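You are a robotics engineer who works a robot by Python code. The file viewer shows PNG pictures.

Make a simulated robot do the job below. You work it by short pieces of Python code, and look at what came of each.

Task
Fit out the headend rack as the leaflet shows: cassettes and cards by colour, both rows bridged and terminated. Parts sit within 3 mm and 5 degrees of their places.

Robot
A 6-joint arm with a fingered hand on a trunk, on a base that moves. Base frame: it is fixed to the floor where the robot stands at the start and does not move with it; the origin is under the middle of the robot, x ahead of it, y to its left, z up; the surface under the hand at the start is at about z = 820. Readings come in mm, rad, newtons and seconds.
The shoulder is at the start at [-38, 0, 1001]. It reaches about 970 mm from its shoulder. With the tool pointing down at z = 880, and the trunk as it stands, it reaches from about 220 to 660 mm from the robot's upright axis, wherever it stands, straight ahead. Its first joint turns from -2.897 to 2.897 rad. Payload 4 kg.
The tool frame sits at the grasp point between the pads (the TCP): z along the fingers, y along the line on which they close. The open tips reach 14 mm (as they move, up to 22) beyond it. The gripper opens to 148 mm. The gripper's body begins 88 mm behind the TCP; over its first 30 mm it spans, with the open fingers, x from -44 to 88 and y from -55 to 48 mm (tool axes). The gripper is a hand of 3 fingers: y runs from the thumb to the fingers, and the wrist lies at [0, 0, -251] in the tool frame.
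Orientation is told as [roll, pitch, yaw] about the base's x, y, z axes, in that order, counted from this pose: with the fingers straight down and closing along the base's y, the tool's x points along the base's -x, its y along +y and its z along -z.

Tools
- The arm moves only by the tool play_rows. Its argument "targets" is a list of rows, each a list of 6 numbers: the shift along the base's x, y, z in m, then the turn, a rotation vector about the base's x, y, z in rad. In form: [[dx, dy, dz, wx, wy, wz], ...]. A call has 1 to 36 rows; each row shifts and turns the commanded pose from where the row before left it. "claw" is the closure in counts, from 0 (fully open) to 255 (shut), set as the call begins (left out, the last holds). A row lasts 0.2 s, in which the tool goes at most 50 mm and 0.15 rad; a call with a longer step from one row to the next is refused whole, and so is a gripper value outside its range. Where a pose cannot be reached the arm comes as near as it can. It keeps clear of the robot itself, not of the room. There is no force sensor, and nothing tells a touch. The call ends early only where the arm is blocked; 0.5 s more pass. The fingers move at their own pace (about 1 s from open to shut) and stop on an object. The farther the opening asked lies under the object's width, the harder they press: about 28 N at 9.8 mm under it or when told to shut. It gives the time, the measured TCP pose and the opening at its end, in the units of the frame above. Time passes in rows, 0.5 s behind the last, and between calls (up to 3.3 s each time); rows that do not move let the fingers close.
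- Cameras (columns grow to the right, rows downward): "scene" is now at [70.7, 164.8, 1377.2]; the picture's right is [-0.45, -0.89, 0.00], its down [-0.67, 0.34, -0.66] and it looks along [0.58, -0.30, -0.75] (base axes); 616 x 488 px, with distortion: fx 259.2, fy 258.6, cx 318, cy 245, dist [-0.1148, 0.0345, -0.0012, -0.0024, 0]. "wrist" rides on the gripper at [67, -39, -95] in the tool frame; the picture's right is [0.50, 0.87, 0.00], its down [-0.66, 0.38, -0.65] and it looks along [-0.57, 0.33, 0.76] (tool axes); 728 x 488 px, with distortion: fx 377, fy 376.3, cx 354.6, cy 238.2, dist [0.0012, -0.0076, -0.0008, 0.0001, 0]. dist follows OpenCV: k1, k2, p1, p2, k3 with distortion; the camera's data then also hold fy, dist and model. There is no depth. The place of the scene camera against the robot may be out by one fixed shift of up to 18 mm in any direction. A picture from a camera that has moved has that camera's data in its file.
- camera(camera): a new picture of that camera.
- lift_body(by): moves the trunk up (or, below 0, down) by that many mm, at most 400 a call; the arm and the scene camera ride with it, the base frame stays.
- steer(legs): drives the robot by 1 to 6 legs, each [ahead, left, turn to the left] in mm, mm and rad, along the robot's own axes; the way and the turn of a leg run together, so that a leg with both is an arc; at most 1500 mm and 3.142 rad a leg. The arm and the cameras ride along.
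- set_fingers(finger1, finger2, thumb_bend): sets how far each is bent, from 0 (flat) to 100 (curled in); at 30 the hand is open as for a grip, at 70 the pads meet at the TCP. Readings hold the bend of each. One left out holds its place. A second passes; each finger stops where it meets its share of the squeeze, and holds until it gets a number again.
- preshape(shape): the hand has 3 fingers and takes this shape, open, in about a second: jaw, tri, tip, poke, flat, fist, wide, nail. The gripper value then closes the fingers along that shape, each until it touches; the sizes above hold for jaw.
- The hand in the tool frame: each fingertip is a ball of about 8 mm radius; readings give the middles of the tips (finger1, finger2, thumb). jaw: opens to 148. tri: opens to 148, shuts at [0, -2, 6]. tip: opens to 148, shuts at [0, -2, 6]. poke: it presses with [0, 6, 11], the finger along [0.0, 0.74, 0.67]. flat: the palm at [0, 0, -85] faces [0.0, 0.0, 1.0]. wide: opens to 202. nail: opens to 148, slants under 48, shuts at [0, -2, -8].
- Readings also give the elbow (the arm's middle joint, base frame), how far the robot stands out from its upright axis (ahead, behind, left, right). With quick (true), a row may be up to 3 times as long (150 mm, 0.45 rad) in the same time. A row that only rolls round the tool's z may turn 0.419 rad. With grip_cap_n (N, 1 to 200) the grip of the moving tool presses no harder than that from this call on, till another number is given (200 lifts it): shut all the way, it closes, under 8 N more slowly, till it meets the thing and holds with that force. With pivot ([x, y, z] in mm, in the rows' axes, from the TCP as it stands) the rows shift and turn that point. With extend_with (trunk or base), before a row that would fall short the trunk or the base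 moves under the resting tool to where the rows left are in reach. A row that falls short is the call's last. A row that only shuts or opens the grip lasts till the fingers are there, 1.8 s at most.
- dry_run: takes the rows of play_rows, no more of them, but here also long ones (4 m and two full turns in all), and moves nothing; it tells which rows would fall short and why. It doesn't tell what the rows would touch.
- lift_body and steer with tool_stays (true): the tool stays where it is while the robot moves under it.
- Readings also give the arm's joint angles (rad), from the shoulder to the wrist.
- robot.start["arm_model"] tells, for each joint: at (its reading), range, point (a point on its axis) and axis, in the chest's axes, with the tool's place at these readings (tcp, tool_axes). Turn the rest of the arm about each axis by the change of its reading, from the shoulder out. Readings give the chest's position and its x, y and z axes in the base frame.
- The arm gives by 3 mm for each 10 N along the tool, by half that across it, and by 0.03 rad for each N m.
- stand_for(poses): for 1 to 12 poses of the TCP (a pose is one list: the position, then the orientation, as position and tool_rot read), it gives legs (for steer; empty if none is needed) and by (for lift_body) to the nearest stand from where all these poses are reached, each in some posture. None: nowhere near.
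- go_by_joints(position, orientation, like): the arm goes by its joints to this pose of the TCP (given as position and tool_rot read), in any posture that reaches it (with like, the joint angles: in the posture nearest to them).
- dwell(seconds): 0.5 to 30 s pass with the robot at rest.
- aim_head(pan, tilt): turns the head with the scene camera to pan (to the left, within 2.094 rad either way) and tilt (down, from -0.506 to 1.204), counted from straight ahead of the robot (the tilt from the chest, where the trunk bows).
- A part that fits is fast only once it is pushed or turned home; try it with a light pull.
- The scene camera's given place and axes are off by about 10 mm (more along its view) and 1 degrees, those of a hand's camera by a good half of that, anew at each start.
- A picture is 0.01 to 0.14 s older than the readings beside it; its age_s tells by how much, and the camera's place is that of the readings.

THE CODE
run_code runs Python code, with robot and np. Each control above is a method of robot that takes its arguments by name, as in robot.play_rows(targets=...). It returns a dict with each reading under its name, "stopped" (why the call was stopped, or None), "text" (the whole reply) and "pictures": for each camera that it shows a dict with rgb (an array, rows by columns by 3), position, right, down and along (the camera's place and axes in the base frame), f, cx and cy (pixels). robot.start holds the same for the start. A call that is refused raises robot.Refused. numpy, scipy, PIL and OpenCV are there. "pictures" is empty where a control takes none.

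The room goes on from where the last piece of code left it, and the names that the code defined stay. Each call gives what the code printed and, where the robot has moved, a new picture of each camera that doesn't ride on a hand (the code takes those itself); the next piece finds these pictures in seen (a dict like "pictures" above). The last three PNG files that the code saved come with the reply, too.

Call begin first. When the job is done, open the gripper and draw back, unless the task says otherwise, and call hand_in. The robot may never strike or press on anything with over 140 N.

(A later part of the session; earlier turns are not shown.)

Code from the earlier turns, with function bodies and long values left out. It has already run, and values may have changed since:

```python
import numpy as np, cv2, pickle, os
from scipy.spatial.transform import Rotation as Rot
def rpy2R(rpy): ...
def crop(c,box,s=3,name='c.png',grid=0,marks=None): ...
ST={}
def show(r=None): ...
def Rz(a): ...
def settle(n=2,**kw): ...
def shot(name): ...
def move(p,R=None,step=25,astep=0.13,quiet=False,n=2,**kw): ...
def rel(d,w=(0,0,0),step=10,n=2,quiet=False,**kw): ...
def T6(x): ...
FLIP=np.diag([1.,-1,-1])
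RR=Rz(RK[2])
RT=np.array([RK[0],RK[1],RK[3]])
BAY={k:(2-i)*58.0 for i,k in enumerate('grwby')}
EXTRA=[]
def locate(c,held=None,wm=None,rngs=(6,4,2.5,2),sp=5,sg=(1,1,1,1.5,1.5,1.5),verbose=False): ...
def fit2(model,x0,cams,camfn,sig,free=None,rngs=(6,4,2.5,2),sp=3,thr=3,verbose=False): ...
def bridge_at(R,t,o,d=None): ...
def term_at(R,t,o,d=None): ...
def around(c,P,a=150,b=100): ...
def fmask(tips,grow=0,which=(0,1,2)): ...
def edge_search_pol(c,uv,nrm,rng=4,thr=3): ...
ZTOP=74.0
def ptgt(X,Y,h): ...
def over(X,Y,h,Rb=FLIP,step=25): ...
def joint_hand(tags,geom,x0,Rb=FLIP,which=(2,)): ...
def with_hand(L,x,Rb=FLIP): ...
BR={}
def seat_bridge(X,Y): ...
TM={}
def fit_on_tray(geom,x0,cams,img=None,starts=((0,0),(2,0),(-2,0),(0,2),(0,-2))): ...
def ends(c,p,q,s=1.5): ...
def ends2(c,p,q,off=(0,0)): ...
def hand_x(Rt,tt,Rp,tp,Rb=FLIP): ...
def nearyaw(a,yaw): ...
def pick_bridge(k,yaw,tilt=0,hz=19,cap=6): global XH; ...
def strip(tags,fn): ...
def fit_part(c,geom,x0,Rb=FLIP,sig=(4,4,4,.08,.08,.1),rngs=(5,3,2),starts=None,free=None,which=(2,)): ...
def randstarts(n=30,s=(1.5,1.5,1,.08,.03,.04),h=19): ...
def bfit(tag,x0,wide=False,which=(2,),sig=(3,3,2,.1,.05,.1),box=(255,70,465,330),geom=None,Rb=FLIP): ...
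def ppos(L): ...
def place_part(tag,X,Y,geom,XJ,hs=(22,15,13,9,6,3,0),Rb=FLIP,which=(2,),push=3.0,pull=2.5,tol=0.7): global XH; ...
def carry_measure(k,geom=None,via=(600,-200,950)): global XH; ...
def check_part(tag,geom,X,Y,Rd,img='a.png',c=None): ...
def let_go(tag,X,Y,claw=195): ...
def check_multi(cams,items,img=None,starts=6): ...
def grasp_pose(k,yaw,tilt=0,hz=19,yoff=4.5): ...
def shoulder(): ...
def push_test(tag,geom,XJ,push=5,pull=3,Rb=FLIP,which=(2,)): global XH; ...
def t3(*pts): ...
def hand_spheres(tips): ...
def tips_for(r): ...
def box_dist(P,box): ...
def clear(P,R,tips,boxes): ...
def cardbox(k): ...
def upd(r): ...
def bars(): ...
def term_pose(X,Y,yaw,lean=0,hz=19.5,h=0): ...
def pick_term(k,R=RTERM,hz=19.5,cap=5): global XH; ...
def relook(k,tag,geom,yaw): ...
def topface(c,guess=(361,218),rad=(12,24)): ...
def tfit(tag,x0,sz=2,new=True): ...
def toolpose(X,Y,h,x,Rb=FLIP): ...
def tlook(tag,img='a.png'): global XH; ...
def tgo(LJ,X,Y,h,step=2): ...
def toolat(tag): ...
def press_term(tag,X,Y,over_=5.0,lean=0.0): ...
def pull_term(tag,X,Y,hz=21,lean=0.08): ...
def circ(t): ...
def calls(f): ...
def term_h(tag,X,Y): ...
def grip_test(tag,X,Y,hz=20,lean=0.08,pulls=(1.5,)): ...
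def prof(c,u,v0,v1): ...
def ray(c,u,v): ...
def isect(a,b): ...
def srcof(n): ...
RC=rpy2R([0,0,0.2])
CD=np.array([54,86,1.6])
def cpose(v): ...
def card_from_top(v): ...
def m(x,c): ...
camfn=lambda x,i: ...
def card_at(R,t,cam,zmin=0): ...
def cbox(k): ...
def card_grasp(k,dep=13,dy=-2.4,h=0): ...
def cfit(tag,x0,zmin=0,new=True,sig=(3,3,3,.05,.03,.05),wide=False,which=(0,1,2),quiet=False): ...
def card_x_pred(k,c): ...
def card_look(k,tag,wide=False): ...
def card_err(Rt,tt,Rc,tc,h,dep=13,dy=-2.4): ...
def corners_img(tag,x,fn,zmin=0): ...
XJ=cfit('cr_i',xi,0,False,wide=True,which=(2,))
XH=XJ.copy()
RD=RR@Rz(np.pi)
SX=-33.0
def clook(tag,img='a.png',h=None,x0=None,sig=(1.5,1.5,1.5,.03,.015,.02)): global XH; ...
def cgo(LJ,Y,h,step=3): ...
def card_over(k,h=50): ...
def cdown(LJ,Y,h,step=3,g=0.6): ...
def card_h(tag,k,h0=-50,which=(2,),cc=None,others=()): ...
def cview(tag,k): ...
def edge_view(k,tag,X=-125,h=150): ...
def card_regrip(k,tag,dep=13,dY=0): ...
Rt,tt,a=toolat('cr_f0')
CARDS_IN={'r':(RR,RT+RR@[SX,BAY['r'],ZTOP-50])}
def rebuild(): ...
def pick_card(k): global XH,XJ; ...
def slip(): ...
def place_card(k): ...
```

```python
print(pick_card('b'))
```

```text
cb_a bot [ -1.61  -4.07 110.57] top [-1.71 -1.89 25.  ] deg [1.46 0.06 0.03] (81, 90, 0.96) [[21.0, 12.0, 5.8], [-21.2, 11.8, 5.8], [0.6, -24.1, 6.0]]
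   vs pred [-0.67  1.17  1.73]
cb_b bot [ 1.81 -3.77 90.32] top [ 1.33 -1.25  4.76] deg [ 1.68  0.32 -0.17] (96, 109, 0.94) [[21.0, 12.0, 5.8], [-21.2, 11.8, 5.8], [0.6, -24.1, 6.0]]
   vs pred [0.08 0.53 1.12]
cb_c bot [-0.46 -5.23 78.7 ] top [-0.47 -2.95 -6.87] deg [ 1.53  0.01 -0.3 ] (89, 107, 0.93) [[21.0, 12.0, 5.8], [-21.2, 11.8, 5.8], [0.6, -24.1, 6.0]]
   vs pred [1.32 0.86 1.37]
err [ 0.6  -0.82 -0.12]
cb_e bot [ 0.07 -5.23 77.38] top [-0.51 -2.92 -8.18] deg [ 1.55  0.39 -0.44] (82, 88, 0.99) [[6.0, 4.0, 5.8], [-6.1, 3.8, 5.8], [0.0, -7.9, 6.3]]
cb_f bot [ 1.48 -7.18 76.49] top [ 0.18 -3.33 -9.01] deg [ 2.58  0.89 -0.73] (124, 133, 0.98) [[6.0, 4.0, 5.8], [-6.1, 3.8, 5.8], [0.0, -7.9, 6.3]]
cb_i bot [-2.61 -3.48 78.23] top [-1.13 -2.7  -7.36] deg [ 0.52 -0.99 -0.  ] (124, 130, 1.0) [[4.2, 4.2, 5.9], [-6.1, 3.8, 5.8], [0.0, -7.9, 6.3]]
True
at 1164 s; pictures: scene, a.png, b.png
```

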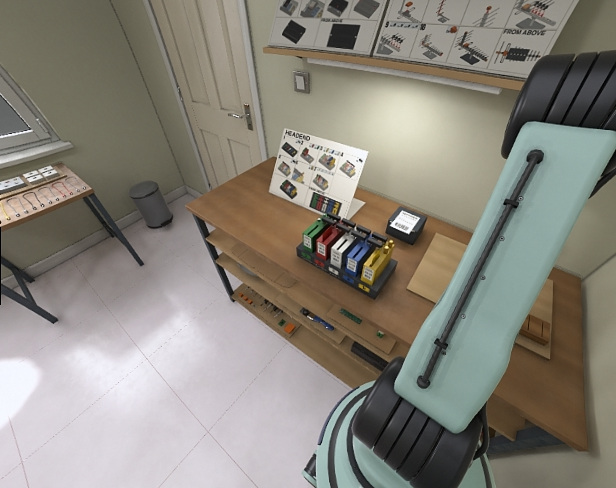

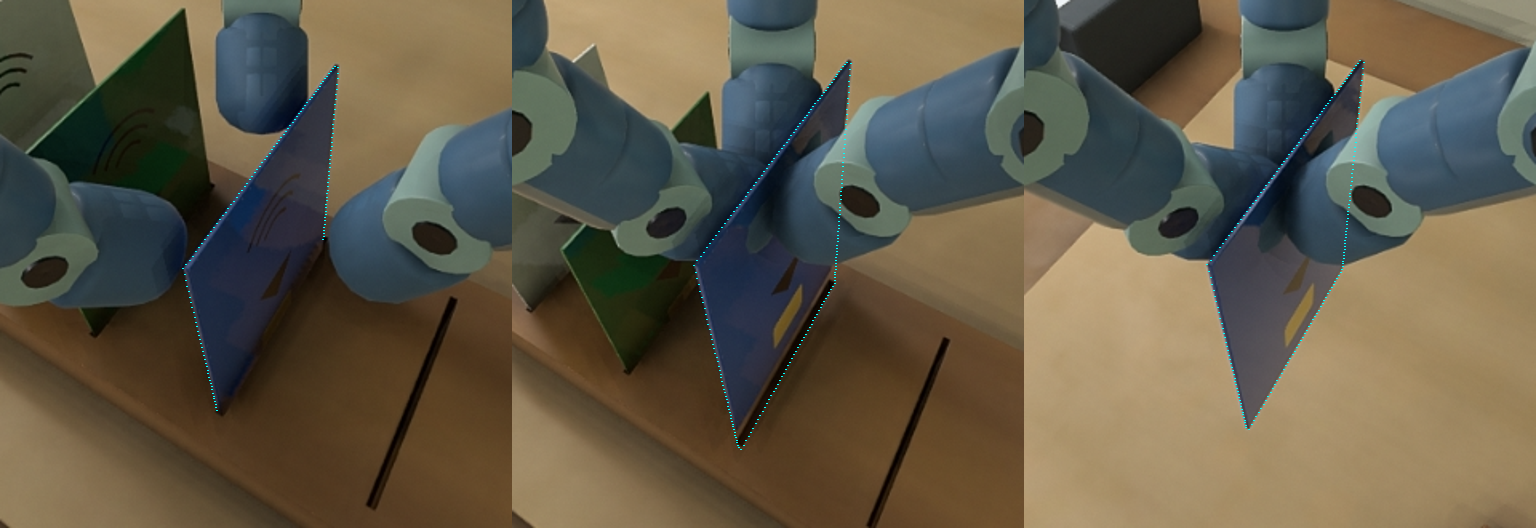

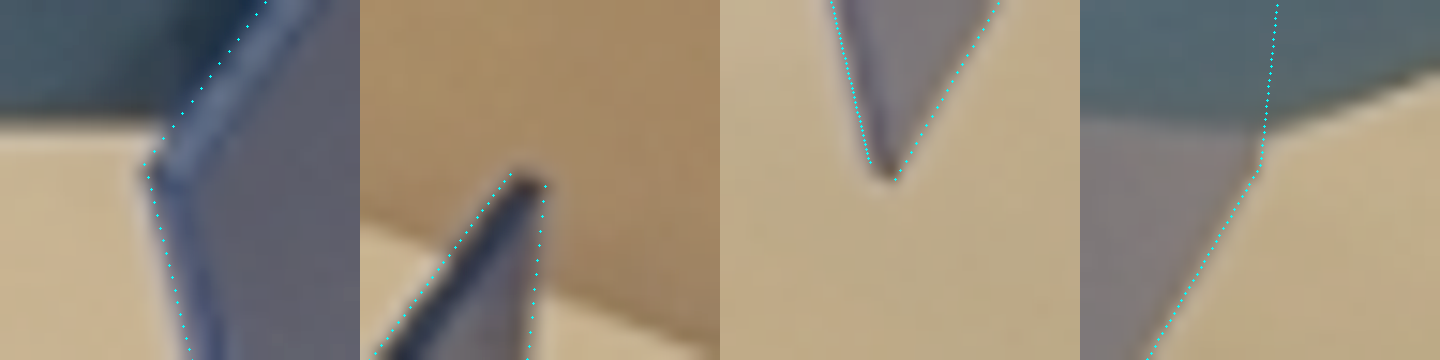

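```python
Rt=RR@rpy2R([0,0,0]); P=RT+RR@[SX,-58+2.6,ZTOP+24]
print(clear(P,Rt,tips_for(23),[(R,t,(-27,-2,50),(27,2,86)) for R,t in CARDS_IN.values()]+bars()))
print(place_card('b'))
```

```text
[80.0, 11.6, 47.1, 32.2, 40.1, 93.7, 88.3, 33.1, 4.4, 18.2]
t 1168.0 p [410.0, 56.0, 1069.0] rot [0.012, 0.023, 0.178] w 0.4 bend [71.0, 70.0, 70.0] q [0.932, 0.349, 0.0, 1.775, 0.119, 0.977, -1.033]
cb_50 hand top [-1.91 -2.36 -5.51] [ 0.27 -0.52  0.72] (76, 122, 0.81) loc (637, 0.21) 
    at [-35.74 -55.94  44.76] rot [ 0.5   0.87 -0.69] | XJ [-35.76 -56.67  46.61] tool [-36.5 -54.3 124.9]
cb_15 hand top [-0.58 -3.09 -6.34] [ 0.15 -1.62  0.21] (89, 111, 0.97) loc (664, 0.25) 
    at [-31.02 -57.17  14.65] rot [ 0.59 -0.98 -0.12] | XJ [-31.41 -57.35  15.65] tool [-33.1 -54.9  93.9]
cb_6 hand top [-0.58 -2.98 -6.11] [ 1.16 -1.13  0.22] (88, 116, 0.85) loc (650, 0.25) 
    at [-33.62 -59.94   3.72] rot [-0.71 -0.08 -0.14] | XJ [-33.25 -58.7    4.96] tool [-34.4 -55.8  83.2]
cb_r0 hand top [-1.03 -2.64 -6.04] [2.52 0.07 0.52] (85, 121, 0.9) loc (646, 0.25) 
    at [-35.03 -61.61   2.71] rot [-2.07  1.1  -0.43] | XJ [-33.32 -58.71   3.95] tool [-34.5 -55.8  82.2]
cb_h0 hand top [-1.07 -2.94 -6.79] [ 1.23 -0.96  1.12] (56, 82, 0.87) loc (689, 0.3) 
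    at [-32.89 -58.52  -0.55] rot [-0.82  0.13 -1.01] | XJ [-32.75 -57.21   0.01] tool [-33.9 -54.3  78.3]
cb_h-3 hand top [-1.03 -3.01 -6.92] [ 1.08 -1.11  1.19] (56, 79, 0.9) loc (696, 0.29) 
    at [-32.74 -58.38  -4.15] rot [-0.67 -0.06 -1.13] | XJ [-32.8  -57.22  -3.72] tool [-34.  -54.3  74.6]
cb_h-7 hand top [-0.82 -3.15 -7.34] [ 1.45 -1.01  1.05] (54, 77, 0.87) loc (698, 0.29) 
    at [-32.68 -59.44  -6.39] rot [-1.05  0.01 -1.47] | XJ [-32.37 -57.58  -6.39] tool [-33.6 -54.7  71.9]
cb_h-14 hand top [-0.82 -3.21 -6.51] [ 0.69 -1.15  0.04] (57, 67, 0.9) loc (682, 0.28) 
    at [-33.81 -59.47 -14.3 ] rot [-0.27 -0.1  -0.47] | XJ [-33.71 -58.72 -13.46] tool [-34.9 -55.8  64.8]
cb_h-28 hand top [-2.07 -2.94 -6.47] [-0.26 -0.83  0.91] (45, 64, 0.83) loc (724, 0.31) 
    at [-31.51 -58.08 -29.51] rot [ 0.64  0.25 -1.35] | XJ [-32.21 -58.99 -28.62] tool [-33.3 -56.   49.7]
cb_h-42 hand top [-0.85 -3.66 -7.44] [ 0.08 -1.21  0.19] (54, 57, 0.96) loc (715, 0.32) 
    at [-32.54 -58.63 -40.72] rot [ 0.24 -0.21 -0.63] | XJ [-32.59 -58.32 -40.8 ] tool [-33.8 -55.3  37.5]
cb_h-47 hand top [-0.51 -3.54 -8.11] [-0.03 -1.44 -0.87] (50, 63, 0.89) loc (713, 0.29) 
    at [-33.48 -58.04 -47.57] rot [ 0.37 -0.41  0.4 ] | XJ [-33.54 -58.03 -48.34] tool [-34.7 -55.   29.9]
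cmd -50.1 card by tool -49.9
cmd -51.9 card by tool -50.6
cmd -53.7 card by tool -51.3
True
at 1186 s; pictures: scene, a.png, b.png
```

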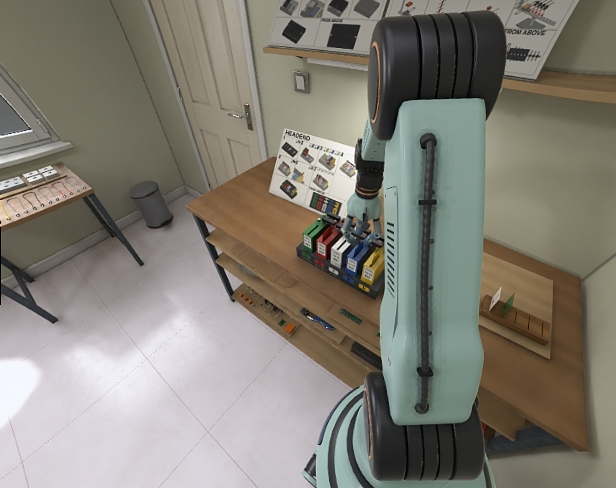

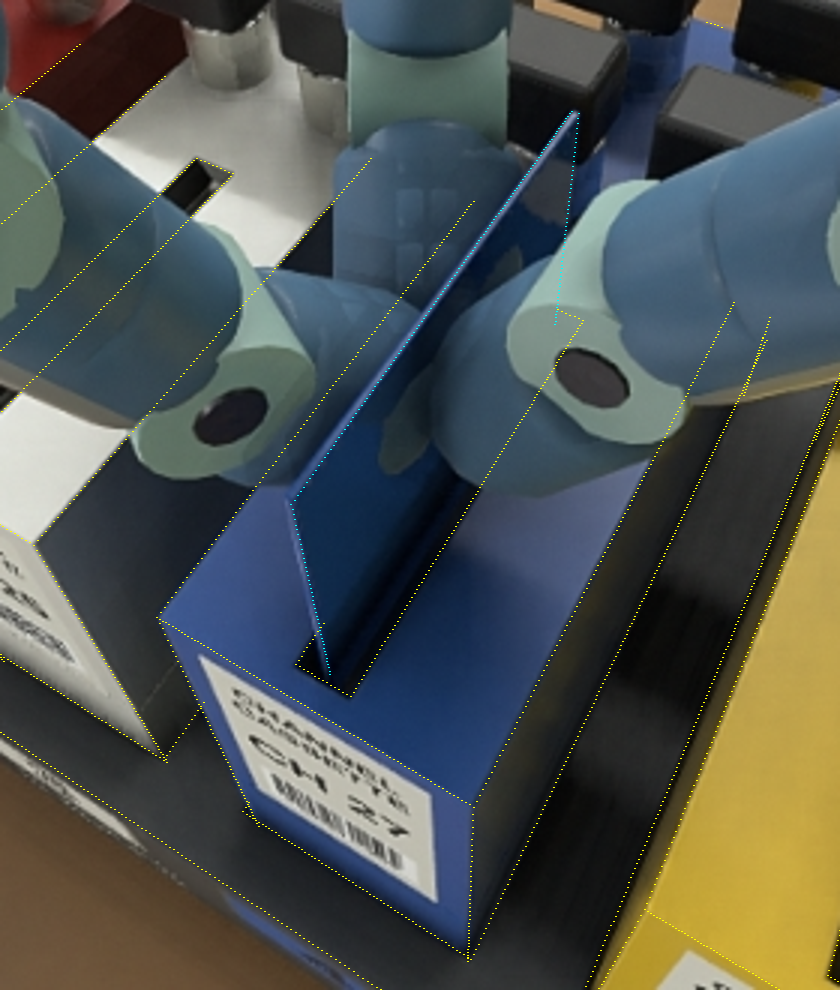

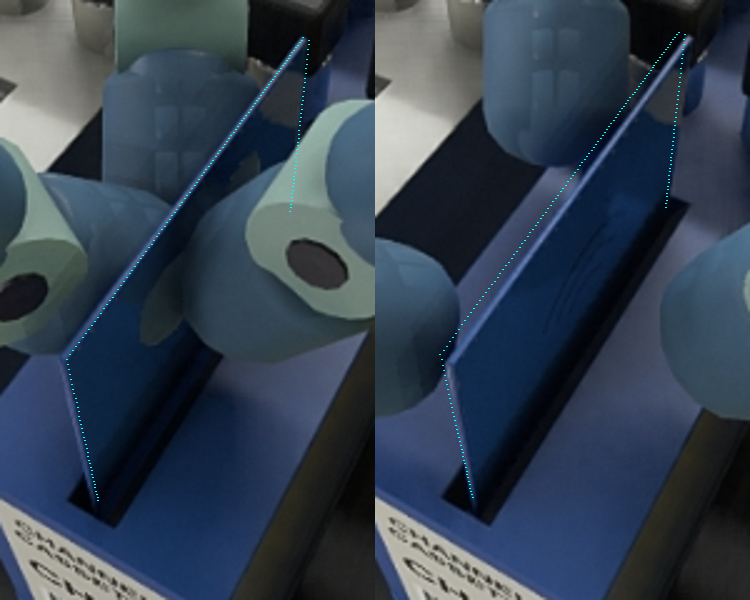

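```python
print(pick_card('g'))
```

```text
cg_a bot [ -1.27  -3.7  112.17] top [-0.98 -1.46 26.6 ] deg [ 1.5  -0.2   0.46] (78, 92, 0.89) [[20.6, 12.0, 5.7], [-20.2, 12.0, 5.5], [0.0, -24.6, 5.4]]
   vs pred [-1.11 -0.66  1.27]
cg_b bot [-0.68 -2.96 90.85] top [-0.41 -1.6   5.27] deg [ 0.91 -0.18 -0.19] (89, 106, 0.89) [[20.6, 12.0, 5.7], [-20.2, 12.0, 5.5], [0.0, -24.6, 5.4]]
   vs pred [-0.39  0.77  0.15]
cg_c bot [-0.38 -4.2  77.76] top [-0.23 -1.86 -7.81] deg [ 1.57 -0.11  0.27] (79, 98, 0.87) [[20.6, 12.0, 5.7], [-20.2, 12.0, 5.5], [0.0, -24.6, 5.4]]
   vs pred [-0.92 -0.18  0.98]
err [0.21 0.23 0.81]
cg_e bot [-2.06 -2.94 76.81] top [-0.3  -2.34 -8.77] deg [ 0.4  -1.18  0.31] (81, 89, 0.97) [[6.0, 3.9, 5.3], [-6.5, 4.0, 5.3], [0.1, -8.5, 5.2]]
cg_f bot [ 3.78 -6.67 74.73] top [  1.    -3.81 -10.77] deg [ 1.91  1.87 -0.3 ] (119, 136, 0.94) [[5.7, 3.4, 4.8], [-6.5, 4.0, 5.3], [0.1, -8.5, 5.2]]
cg_i bot [-1.73 -1.61 76.99] top [-0.64 -3.   -8.59] deg [-0.93 -0.73  0.49] (126, 131, 1.0) [[5.7, 3.4, 4.8], [-6.5, 4.0, 5.3], [0.1, -8.5, 5.2]]
True
at 1207 s; pictures: scene, a.png, b.png
```

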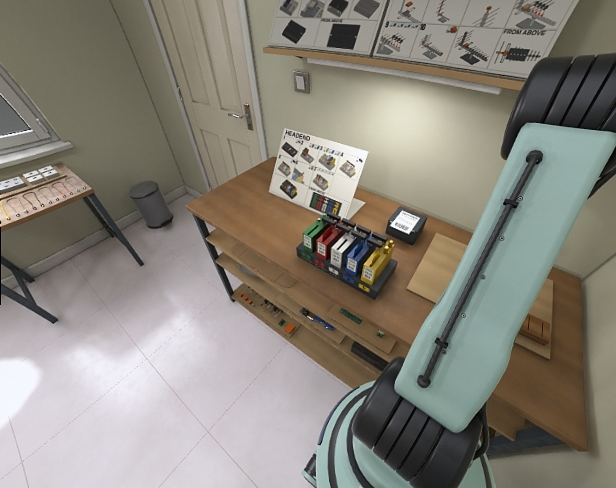

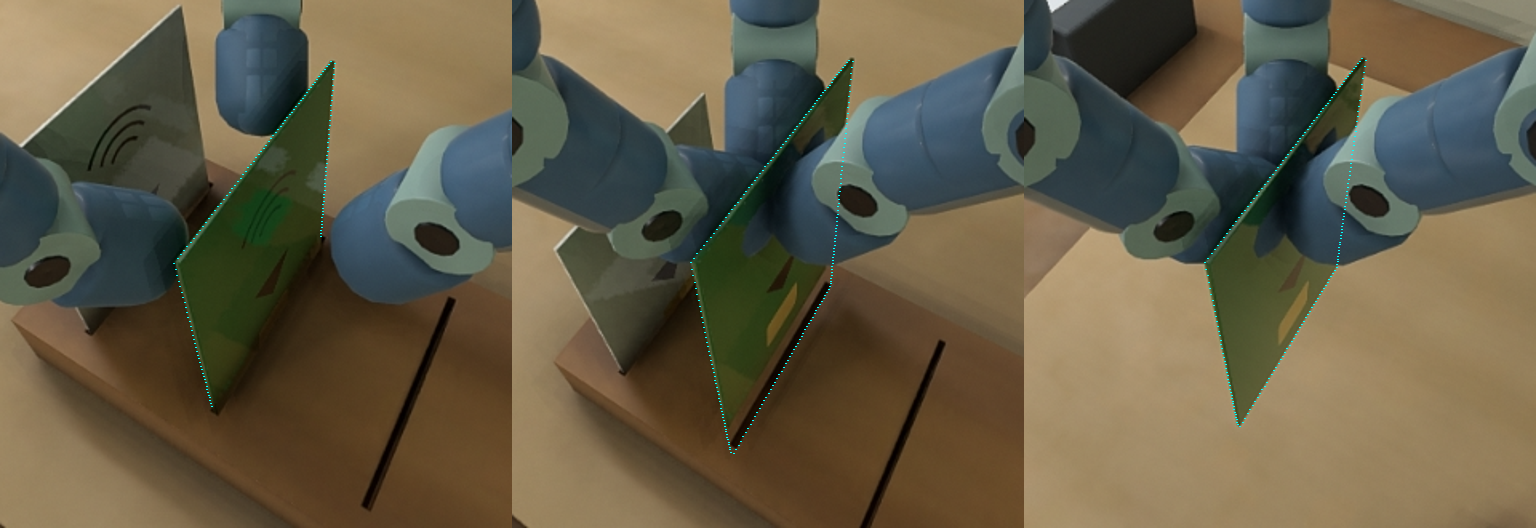

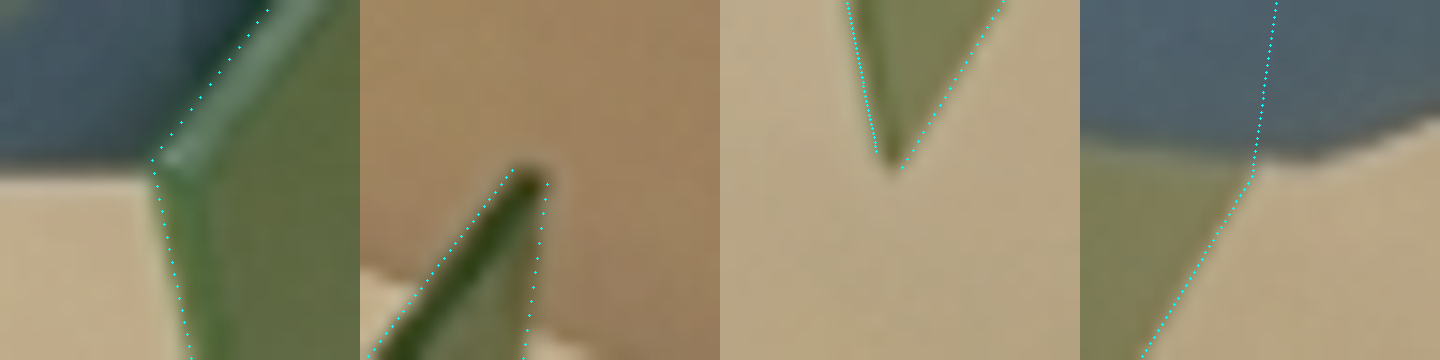

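```python
card_over.__defaults__=(58,)
print(place_card('g'))
```

```text
t 1212.1 p [382.7, 226.9, 1080.0] rot [-0.013, 0.012, 0.184] w 1.3 bend [70.0, 70.0, 70.0] q [0.686, 0.642, 0.0, 1.206, 0.065, 1.237, -0.749]
cg_50 hand top [-0.08 -4.26 -9.14] [-2.56 -1.59  0.58] (108, 116, 0.97) loc (287, 0.22) 
    at [-31.32 118.18  60.72] rot [ 1.92 -0.94 -0.01] | XJ [-32.06 117.    60.09] tool [-33.  119.5 137.1]
cg_15 hand top [-0.84 -3.43 -7.33] [-1.78 -0.67  0.25] (110, 119, 0.96) loc (335, 0.29) 
    at [-33.44 117.54  12.79] rot [0.82 0.5  0.27] | XJ [-33.53 116.74  14.03] tool [-33.7 119.6  91. ]
cg_6 hand top [ 1.04 -4.2  -9.15] [ 0.39 -1.09  0.55] (85, 122, 0.76) loc (325, 0.3) 
    at [-33.62 111.65   7.16] rot [-1.35 -0.49  0.04] | XJ [-32.51 114.83   6.53] tool [-33.4 117.7  83.5]
cg_r0 hand top [-0.84 -3.58 -7.64] [-2.42 -1.3   0.49] (109, 118, 0.97) loc (359, 0.34) 
    at [-32.   118.68   1.42] rot [ 1.43 -0.73  0.04] | XJ [-33.04 117.05   2.34] tool [-34.  120.   79.3]
cg_h0 hand top [-0.54 -3.77 -8.08] [-2.03 -1.01  0.4 ] (73, 80, 0.95) loc (354, 0.34) 
    at [-31.69 117.51  -0.14] rot [ 1.12 -0.44  0.26] | XJ [-32.   116.63   0.34] tool [-33.  119.5  77.3]
cg_h-3 hand top [-0.43 -3.96 -8.66] [-2.35 -1.54  0.55] (71, 78, 0.94) loc (369, 0.36) 
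    at [-32.41 117.37  -3.21] rot [ 1.41 -1.03  0.02] | XJ [-33.4  116.21  -3.33] tool [-34.5 119.1  73.6]
cg_h-7 hand top [-0.12 -4.05 -9.08] [-1.41 -0.98  0.52] (74, 82, 0.94) loc (361, 0.37) 
    at [-32.27 115.83  -6.02] rot [ 0.49 -0.36  0.06] | XJ [-32.14 116.16  -6.54] tool [-33.1 119.   70.4]
cg_h-14 hand top [-0.37 -3.8  -8.25] [-1.52 -0.67  0.26] (68, 77, 0.92) loc (356, 0.33) 
    at [-33.73 115.56 -15.59] rot [ 0.6  -0.08  0.3 ] | XJ [-33.36 115.48 -15.26] tool [-34.3 118.3  61.7]
cg_h-28 hand top [-0.39 -3.49 -7.89] [-0.05 -0.18  0.16] (72, 76, 1.0) loc (404, 0.42) 
    at [-34.17 114.65 -27.17] rot [-0.9   0.35  0.37] | XJ [-33.1  116.47 -26.49] tool [-34.1 119.4  50.5]
cg_h-42 hand top [-0.81 -3.33 -7.68] [-0.81 -0.8   0.41] (63, 72, 0.9) loc (410, 0.43) 
    at [-32.94 116.31 -43.27] rot [-0.2 -0.3  0.1] | XJ [-33.21 116.83 -42.36] tool [-34.3 119.8  34.6]
cg_h-47 hand top [-0.81 -3.39 -7.51] [-1.12 -0.78  0.37] (63, 68, 0.96) loc (418, 0.46) 
    at [-33.15 115.9  -47.35] rot [ 0.16 -0.26  0.19] | XJ [-33.4  116.02 -46.28] tool [-34.5 118.9  30.7]
cmd -48.1 card by tool -49.2
cmd -49.9 card by tool -50.4
cmd -51.7 card by tool -50.8
cmd -53.5 card by tool -51.1
True
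at 1231 s; pictures: scene, a.png, b.png
```

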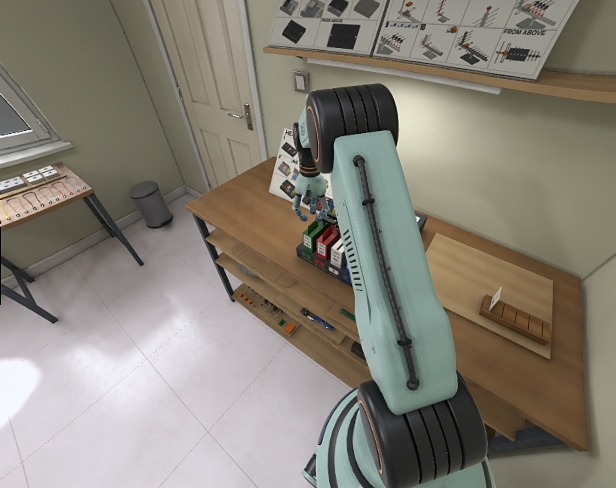

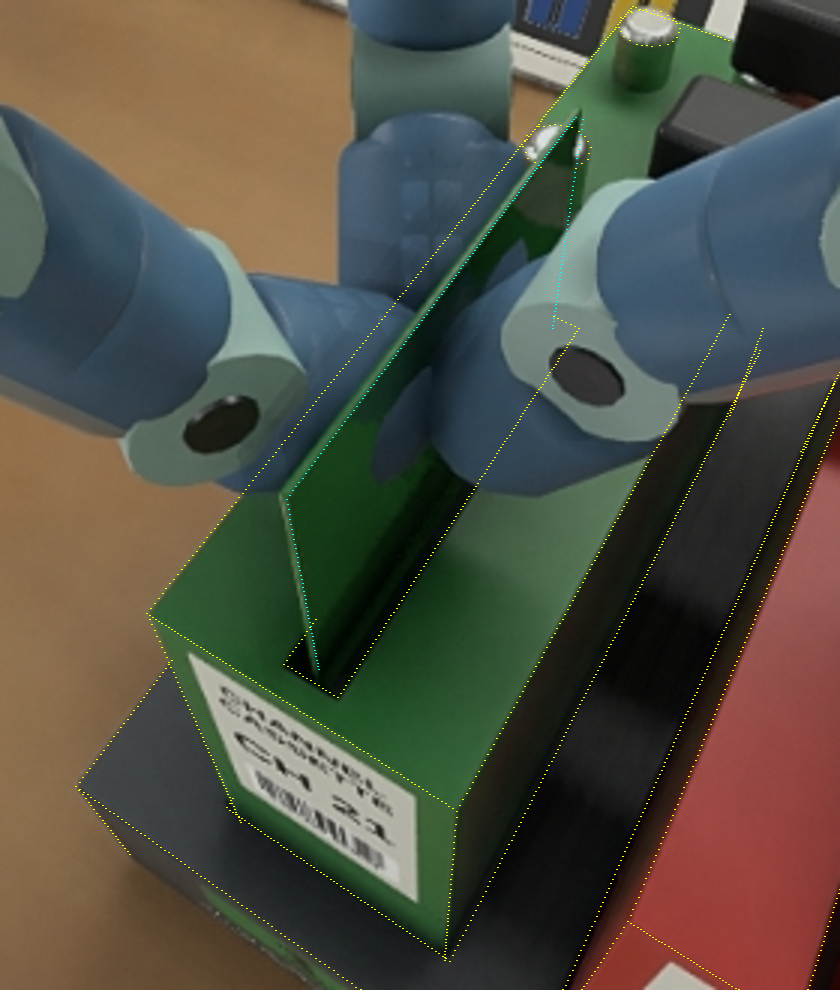

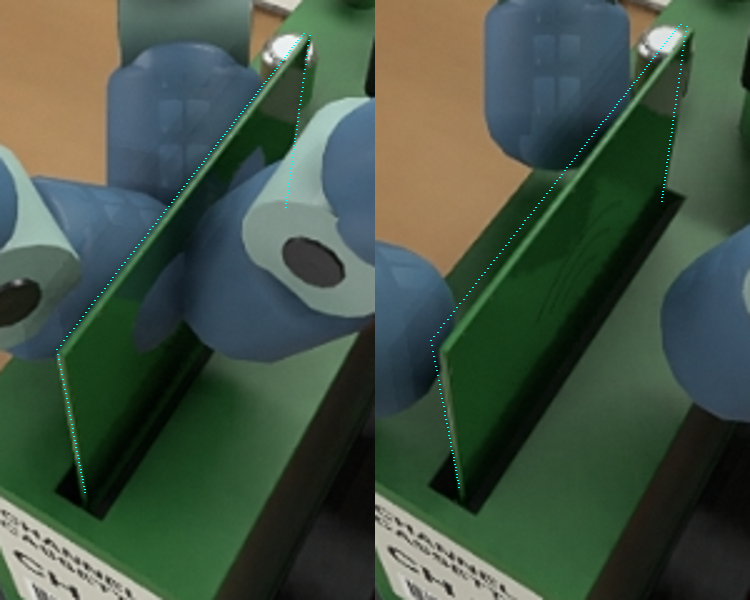

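```python
print(pick_card('w'))
```

```text
cw_a bot [  0.63  -4.63 111.3 ] top [ 0.98 -2.93 25.72] deg [ 1.14 -0.23  0.01] (68, 89, 0.94) [[21.5, 12.6, 5.2], [-21.5, 11.8, 5.9], [-0.2, -23.8, 5.2]]
   vs pred [ 0.63 -0.09 -0.12]
cw_b bot [ 0.7  -2.42 91.13] top [ 0.16 -0.1   5.56] deg [ 1.55  0.36 -0.05] (77, 104, 0.93) [[21.5, 12.6, 5.2], [-21.5, 11.8, 5.9], [-0.2, -23.8, 5.2]]
   vs pred [ 0.03 -0.55  0.05]
cw_c bot [-1.08 -5.52 78.32] top [-1.4  -2.44 -7.23] deg [2.06 0.21 0.18] (90, 101, 0.97) [[21.5, 12.6, 5.2], [-21.5, 11.8, 5.9], [-0.2, -23.8, 5.2]]
   vs pred [0.05 0.29 1.23]
err [ 1.43 -0.17  0.22]
cw_e bot [ 1.31 -4.62 77.16] top [-0.   -2.86 -8.41] deg [ 1.18  0.87 -0.03] (76, 83, 0.95) [[6.3, 4.3, 5.9], [-6.0, 3.5, 5.6], [0.0, -7.6, 5.2]]
cw_f bot [-0.82 -2.97 77.89] top [-0.42 -2.76 -7.71] deg [ 0.13 -0.27  0.5 ] (109, 119, 0.97) [[6.3, 4.3, 5.9], [-6.3, 3.3, 5.8], [0.0, -7.6, 5.2]]
cw_i bot [-1.57 -2.67 78.96] top [-1.65 -2.55 -6.64] deg [ 0.08  0.05 -0.08] (88, 114, 0.98) [[7.0, 3.9, 6.1], [-6.3, 3.3, 5.8], [0.0, -7.6, 5.2]]
True
at 1252 s; pictures: scene, a.png, b.png
```

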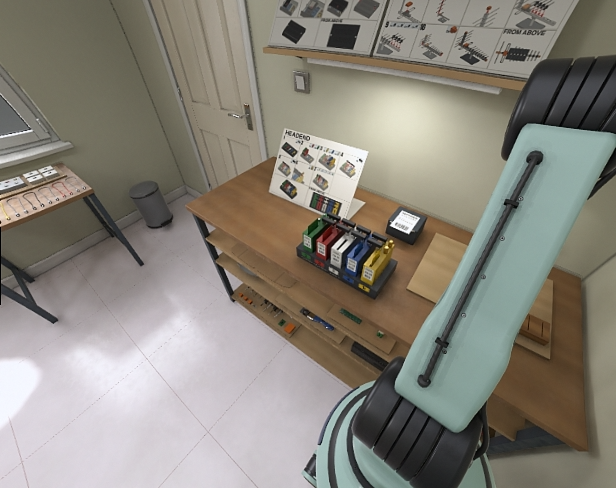

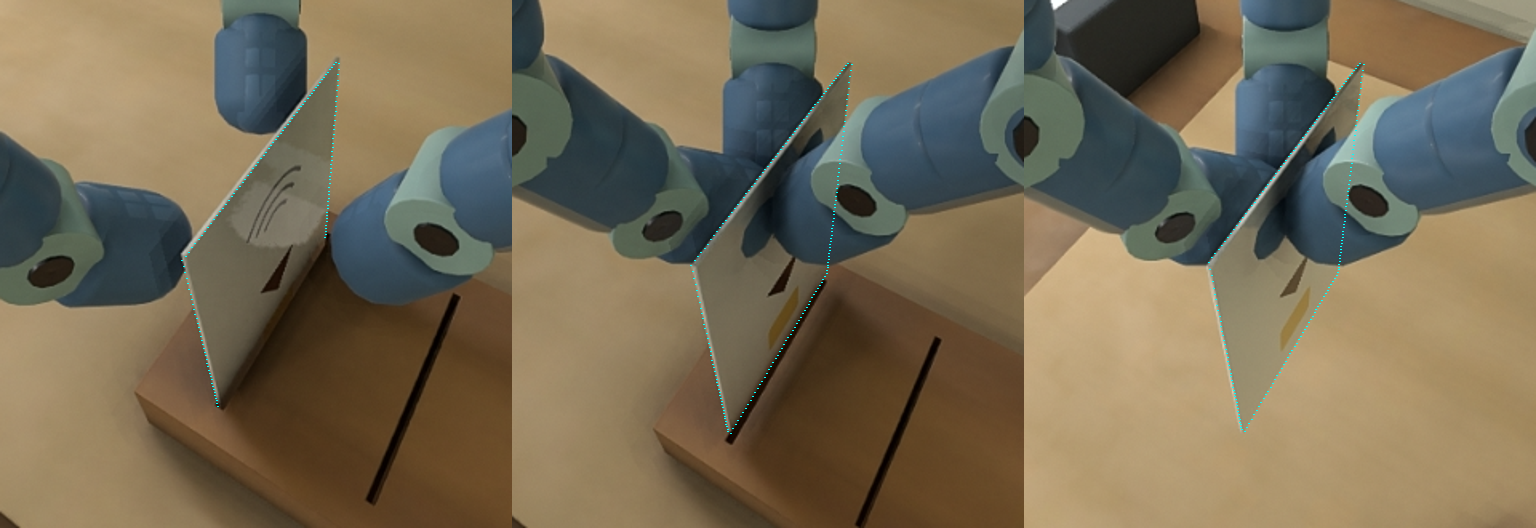

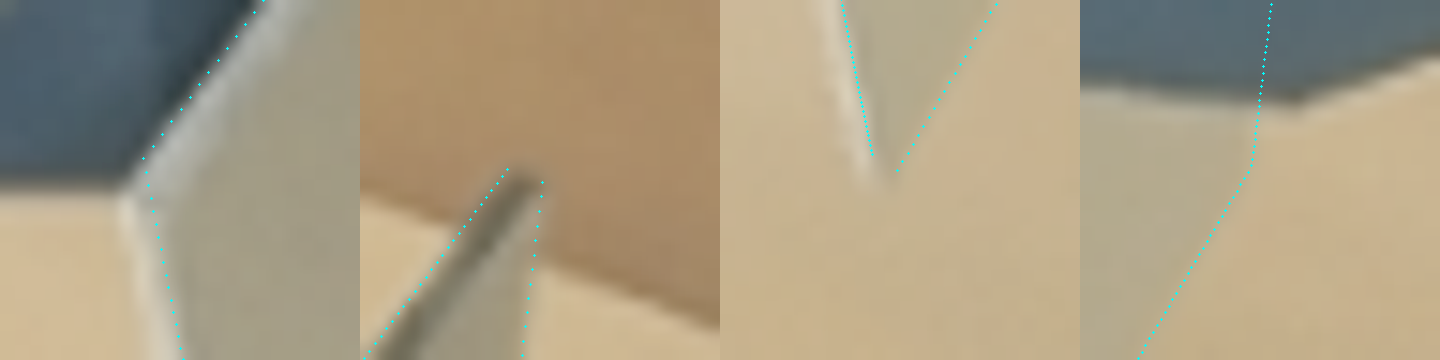

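```python
move([450,-260,1030],RC,step=20,quiet=True)
XJ=cfit('cw_j',np.array([-.82,-2.97,77.89,0,0,0]),0,wide=True,which=(2,)); XH=XJ.copy(); corners_img('cw_j',XJ,'b.png'); strip(['cw_j'],'a.png')
```

```text
cw_j bot [-0.58 -2.8  78.2 ] top [-0.57 -2.91 -7.4 ] deg [-0.07 -0.01  0.02] (91, 110, 0.95) [[7.0, 3.9, 6.1], [-6.3, 3.3, 5.8], [0.0, -7.6, 5.2]]
at 1254 s; pictures: scene, b.png, a.png
```

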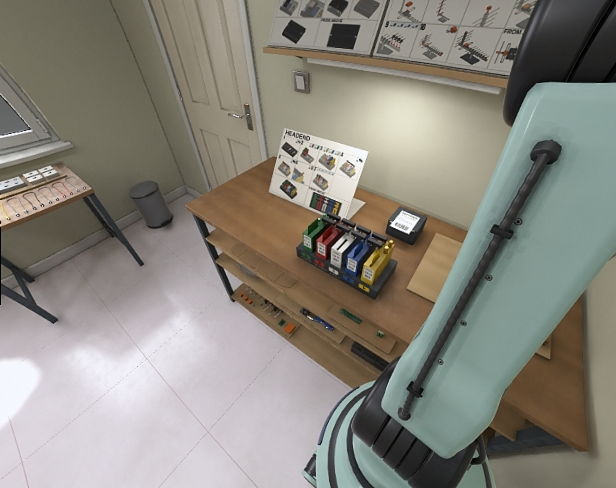

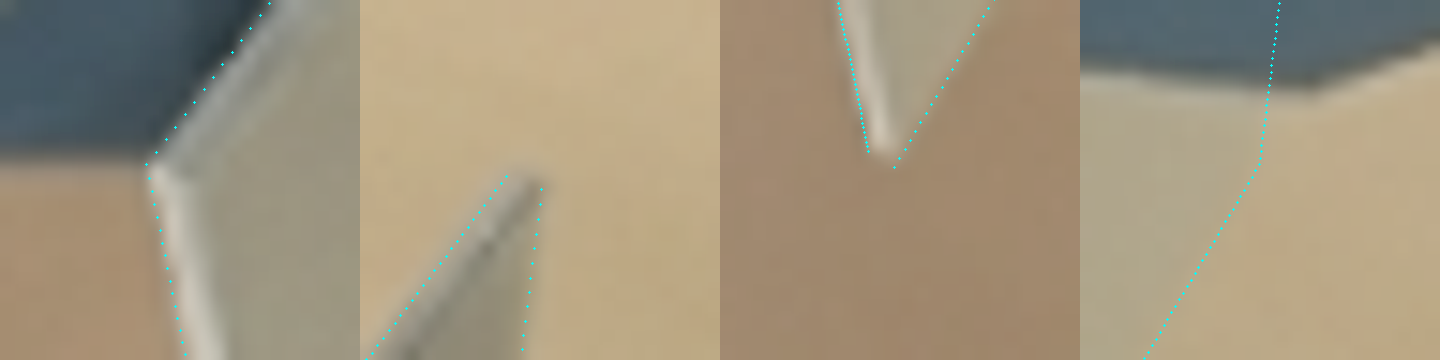

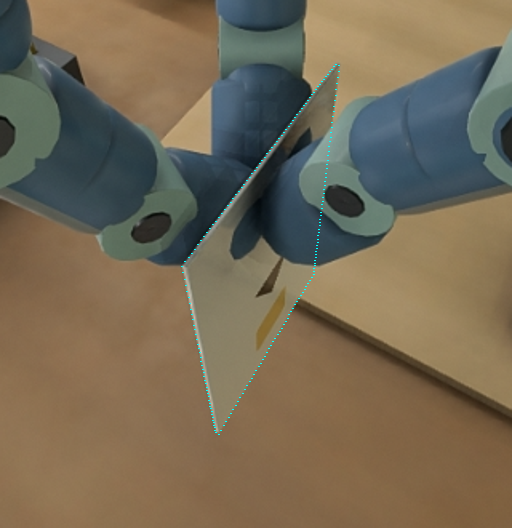

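```python
print(place_card('w'))
```

```text
t 1259.2 p [399.8, 111.9, 1078.3] rot [0.001, -0.001, 0.173] w 0.1 bend [70.0, 70.0, 70.0] q [0.831, 0.412, 0.0, 1.625, 0.08, 1.042, -0.901]
cw_50 hand top [-0.4  -3.28 -7.89] [-0.74 -0.26 -0.06] (99, 110, 0.99) loc (496, 0.18) 
    at [-34.79   1.62  58.08] rot [ 0.83 -0.29 -0.12] | XJ [-34.99   1.    57.59] tool [-35.6   3.7 135.8]
cw_15 hand top [-0.91 -2.82 -6.73] [-0.55 -0.4  -0.01] (92, 110, 0.98) loc (540, 0.26) 
    at [-30.85   1.09  13.88] rot [ 0.77 -0.37 -0.15] | XJ [-31.78   0.28  14.54] tool [-32.3   2.8  92.7]
cw_6 hand top [-0.78 -3.02 -7.18] [-0.85 -0.76  0.08] (91, 109, 0.94) loc (536, 0.27) 
    at [-32.33   0.4    5.68] rot [ 0.55 -0.96  0.28] | XJ [-33.66  -0.65   5.88] tool [-34.5   2.6  84.1]
cw_r0 hand top [-0.74 -3.04 -7.24] [-0.72 -0.66 -0.02] (99, 111, 0.98) loc (538, 0.29) 
    at [-31.69   1.82   3.5 ] rot [ 0.78 -0.6  -0.12] | XJ [-32.84   1.     3.64] tool [-33.3   3.7  81.8]
cw_h0 hand top [-0.56 -3.05 -7.23] [ 0.1  -0.06 -0.2 ] (61, 72, 0.94) loc (546, 0.28) 
    at [-32.08  -0.13  -0.34] rot [0.08 0.01 0.02] | XJ [-32.15   0.26  -0.17] tool [-32.6   2.8  78. ]
cw_h-3 hand top [-0.37 -3.36 -7.97] [-0.26 -0.34 -0.1 ] (57, 69, 0.93) loc (552, 0.29) 
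    at [-32.38  -0.4   -2.27] rot [ 0.39 -0.28 -0.07] | XJ [-32.68  -0.22  -2.84] tool [-33.2   2.4  75.4]
cw_h-7 hand top [-0.3  -3.34 -8.02] [ 0.24 -0.18 -0.09] (60, 70, 0.94) loc (567, 0.32) 
    at [-33.05  -0.74  -7.11] rot [-0.15 -0.05 -0.1 ] | XJ [-33.03   0.16  -7.73] tool [-33.4   2.8  70.5]
cw_h-14 hand top [-0.56 -3.11 -7.59] [ 0.33 -0.43  0.  ] (59, 69, 0.96) loc (575, 0.31) 
    at [-33.26  -0.3  -13.79] rot [-0.21 -0.43 -0.18] | XJ [-33.88   0.5  -13.98] tool [-34.5   3.1  64.2]
cw_h-28 hand top [-1.72 -2.42 -7.24] [0.76 0.49 0.94] (50, 74, 0.86) loc (580, 0.34) 
    at [-32.91  -0.13 -28.15] rot [-0.63  0.44 -1.13] | XJ [-33.31   0.62 -28.01] tool [-34.    3.2  50.2]
cw_h-42 hand top [-1.28 -2.75 -7.91] [-0.24  0.19 -0.14] (62, 68, 0.93) loc (592, 0.36) 
    at [-32.47   0.1  -41.14] rot [ 0.36  0.19 -0.04] | XJ [-32.89  -0.31 -41.65] tool [-33.5   2.3  36.6]
cw_h-47 hand top [-1.36 -2.65 -7.61] [-0.01  0.32 -0.19] (62, 65, 1.0) loc (600, 0.37) 
    at [-32.69  -0.3  -47.36] rot [ 0.11  0.35 -0.01] | XJ [-32.99  -0.47 -47.57] tool [-33.5   2.2  30.6]
cmd -49.4 card by tool -49.2
cmd -51.2 card by tool -50.2
cmd -53.0 card by tool -50.7
True
at 1278 s; pictures: scene, a.png, b.png
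```

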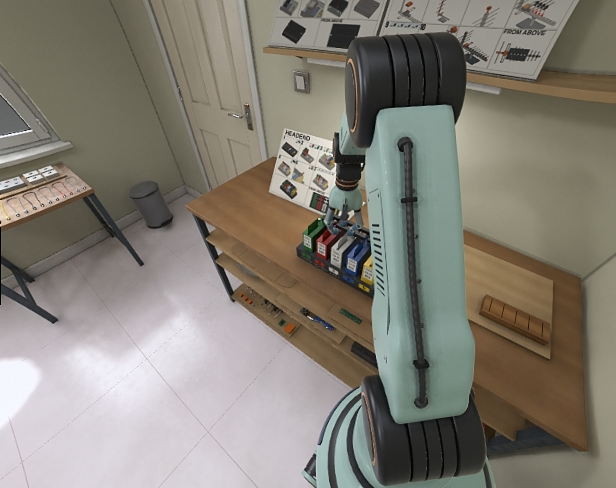

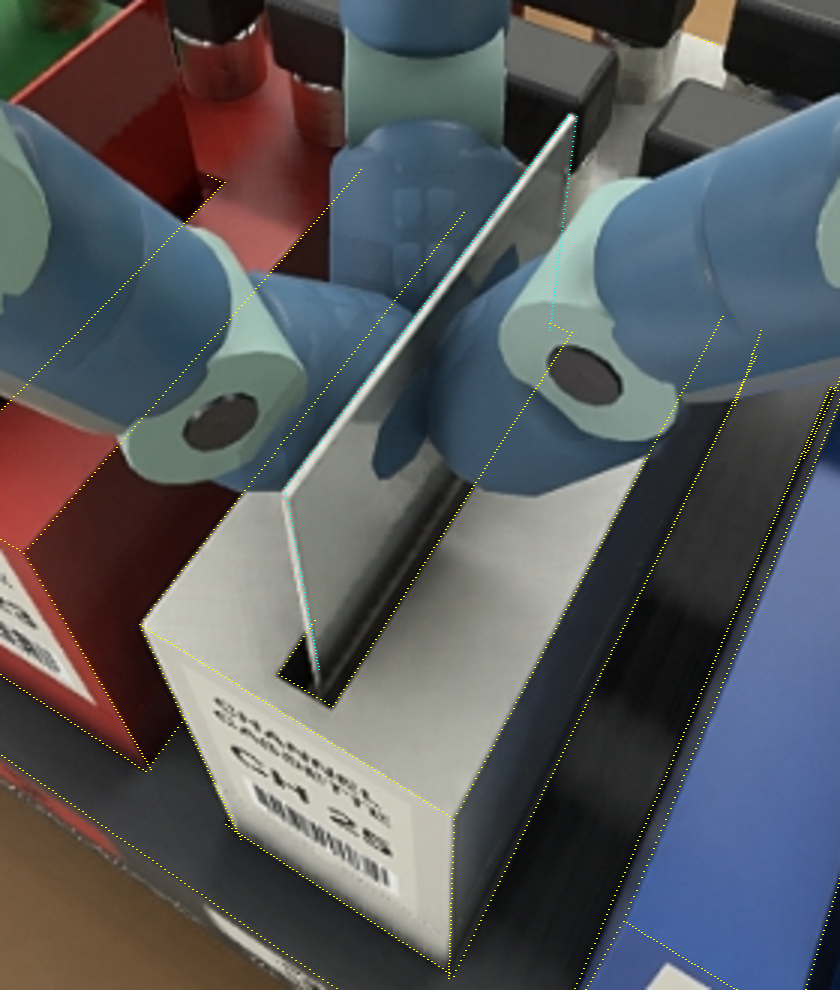

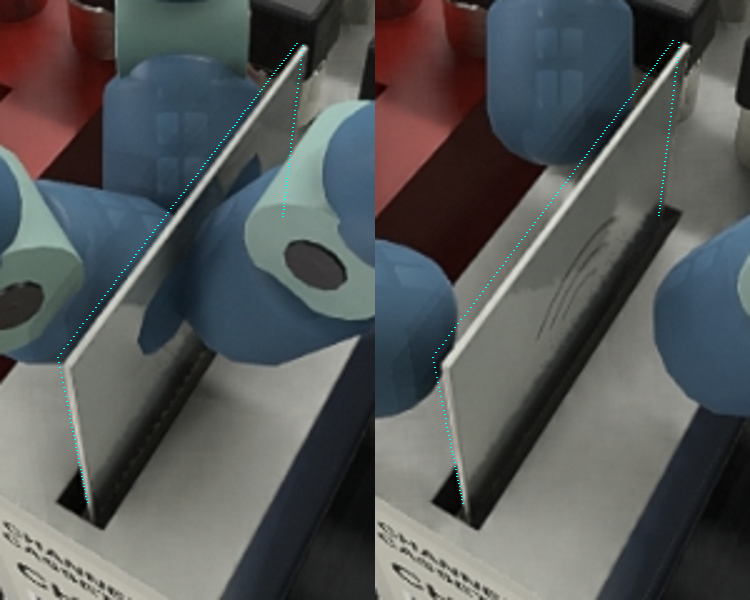

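```python
rel([0,0,35],step=15,quiet=True); settle(5,claw=0)
cams=[]
views=[((-25,-60),0.5,85),((-25,-60),-0.9,85),((-25,30),-1.1,90),((-25,60),-0.35,90),((-25,40),0.6,90),((-25,-110),0.9,85),((-40,0),-0.35,150)]
for i,(tg,yaw,d) in enumerate(views):
    T=RT+RR@[tg[0],tg[1],ZTOP+15]; R=rpy2R([0,0,yaw]); P=np.r_[T[:2],RT[2]+ZTOP+d]+R@[45,-26,0]
    move(P,R,step=25,quiet=True); cams.append(shot('fin%d'%i))
show()
ccs=[locate(c)[0] for c in cams]
cm=[dict(c) for c in cams]
for c in cm: c['mask']=fmask(c['tips'],1)
res={}
for k in 'grwby':
    oth=[b for e in EXTRA for b in e[1] if np.linalg.norm((RR.T@(b[1]-RT))[:2]-[SX,BAY[k]])>3]
    def m(x,cam):
        R=RR@Rot.from_rotvec(x[3:]).as_matrix(); E,B,w=card_at(R,RT+RR@(x[:3]+[SX,BAY[k],ZTOP-50+42.8])-R@[0,0,42.8],cam['position'],52); return E,B+oth,w
    best=None
    for s in (-1,0,1):
        for dz in (-1,1):
            x=fit2(m,np.array([0,-.7*s,dz,.025*s,0,0]),cm,lambda x,i:ccs[i],(1,1.5,3,.05,.02,.03),rngs=(3,2))
            sc=np.exp(-(fit2.d/0.7)**2).sum()
            if best is None or sc>best[0]: best=(sc,x,fit2.q)
    print('card',k,'centre off',best[1][:3],'deg',np.degrees(best[1][3:]),best[2]); res[k]=best[1]
items=[(bridge_at,X,Y,RR@Rz(-np.pi/2)) for X in (48,16) for Y in (-87,-29,29,87)]+[(term_at,48,-127,RD),(term_at,16,-127,RD)]
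check_multi(cm,items)
crop(cams[6],(0,0,728,488),2,None).rotate(180).save('a.png'); crop(cams[0],(0,0,728,488),2,None).rotate(180).save('b.png')
```

```text
t 1295.3 p [344.0, 101.3, 1093.7] rot [0.0, 0.001, -0.35] w 146.9 bend [30.0, 30.0, 31.0] q [0.757, 0.288, 0.0, 1.768, 0.077, 1.021, -0.302]
card g centre off [-0.49 -0.3  -0.3 ] deg [1.54 0.12 0.26] (310, 0.88)
card r centre off [-0.39 -0.6   0.73] deg [1.05 0.33 0.47] (337, 0.85)
card w centre off [-0.1  -0.55  0.62] deg [ 1.13 -0.08 -0.28] (373, 0.97)
card b centre off [-0.02 -0.65  0.3 ] deg [ 0.75 -0.55 -0.42] (340, 0.87)
card y centre off [ 0.01 -0.69 -0.33] deg [ 0.73 -0.09 -0.25] (277, 0.87)
(48, -87) off [ 0.44 -0.3   0.07] deg [-0.27  0.17 -0.48] (339, 0.93)
(48, -29) off [ 0.63 -0.3   0.25] deg [-0.46 -0.94 -0.66] (399, 0.94)
(48, 29) off [ 0.52  0.2  -0.13] deg [-0.67  1.2  -1.07] (368, 0.94)
(48, 87) off [-0.1   0.27 -0.11] deg [-0.05  0.82 -0.33] (280, 0.9)
(16, -87) off [ 0.26 -0.03  0.77] deg [ 0.42 -0.69  0.28] (417, 0.88)
(16, -29) off [ 0.54 -0.3   0.31] deg [-0.81 -0.63 -0.31] (454, 0.88)
(16, 29) off [0.82 0.12 0.34] deg [-0.58 -0.35 -0.38] (419, 0.93)
(16, 87) off [0.55 0.01 0.29] deg [-0.38 -0.   -0.61] (343, 0.91)
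(48, -127) off [ 0.52 -0.15  0.96] deg [-0.11 -1.12 -0.71] (143, 0.9)
(16, -127) off [ 0.3  -0.05  0.93] deg [ 0.42 -0.36  0.49] (147, 0.9)
at 1295 s; pictures: scene, a.png, b.png
```

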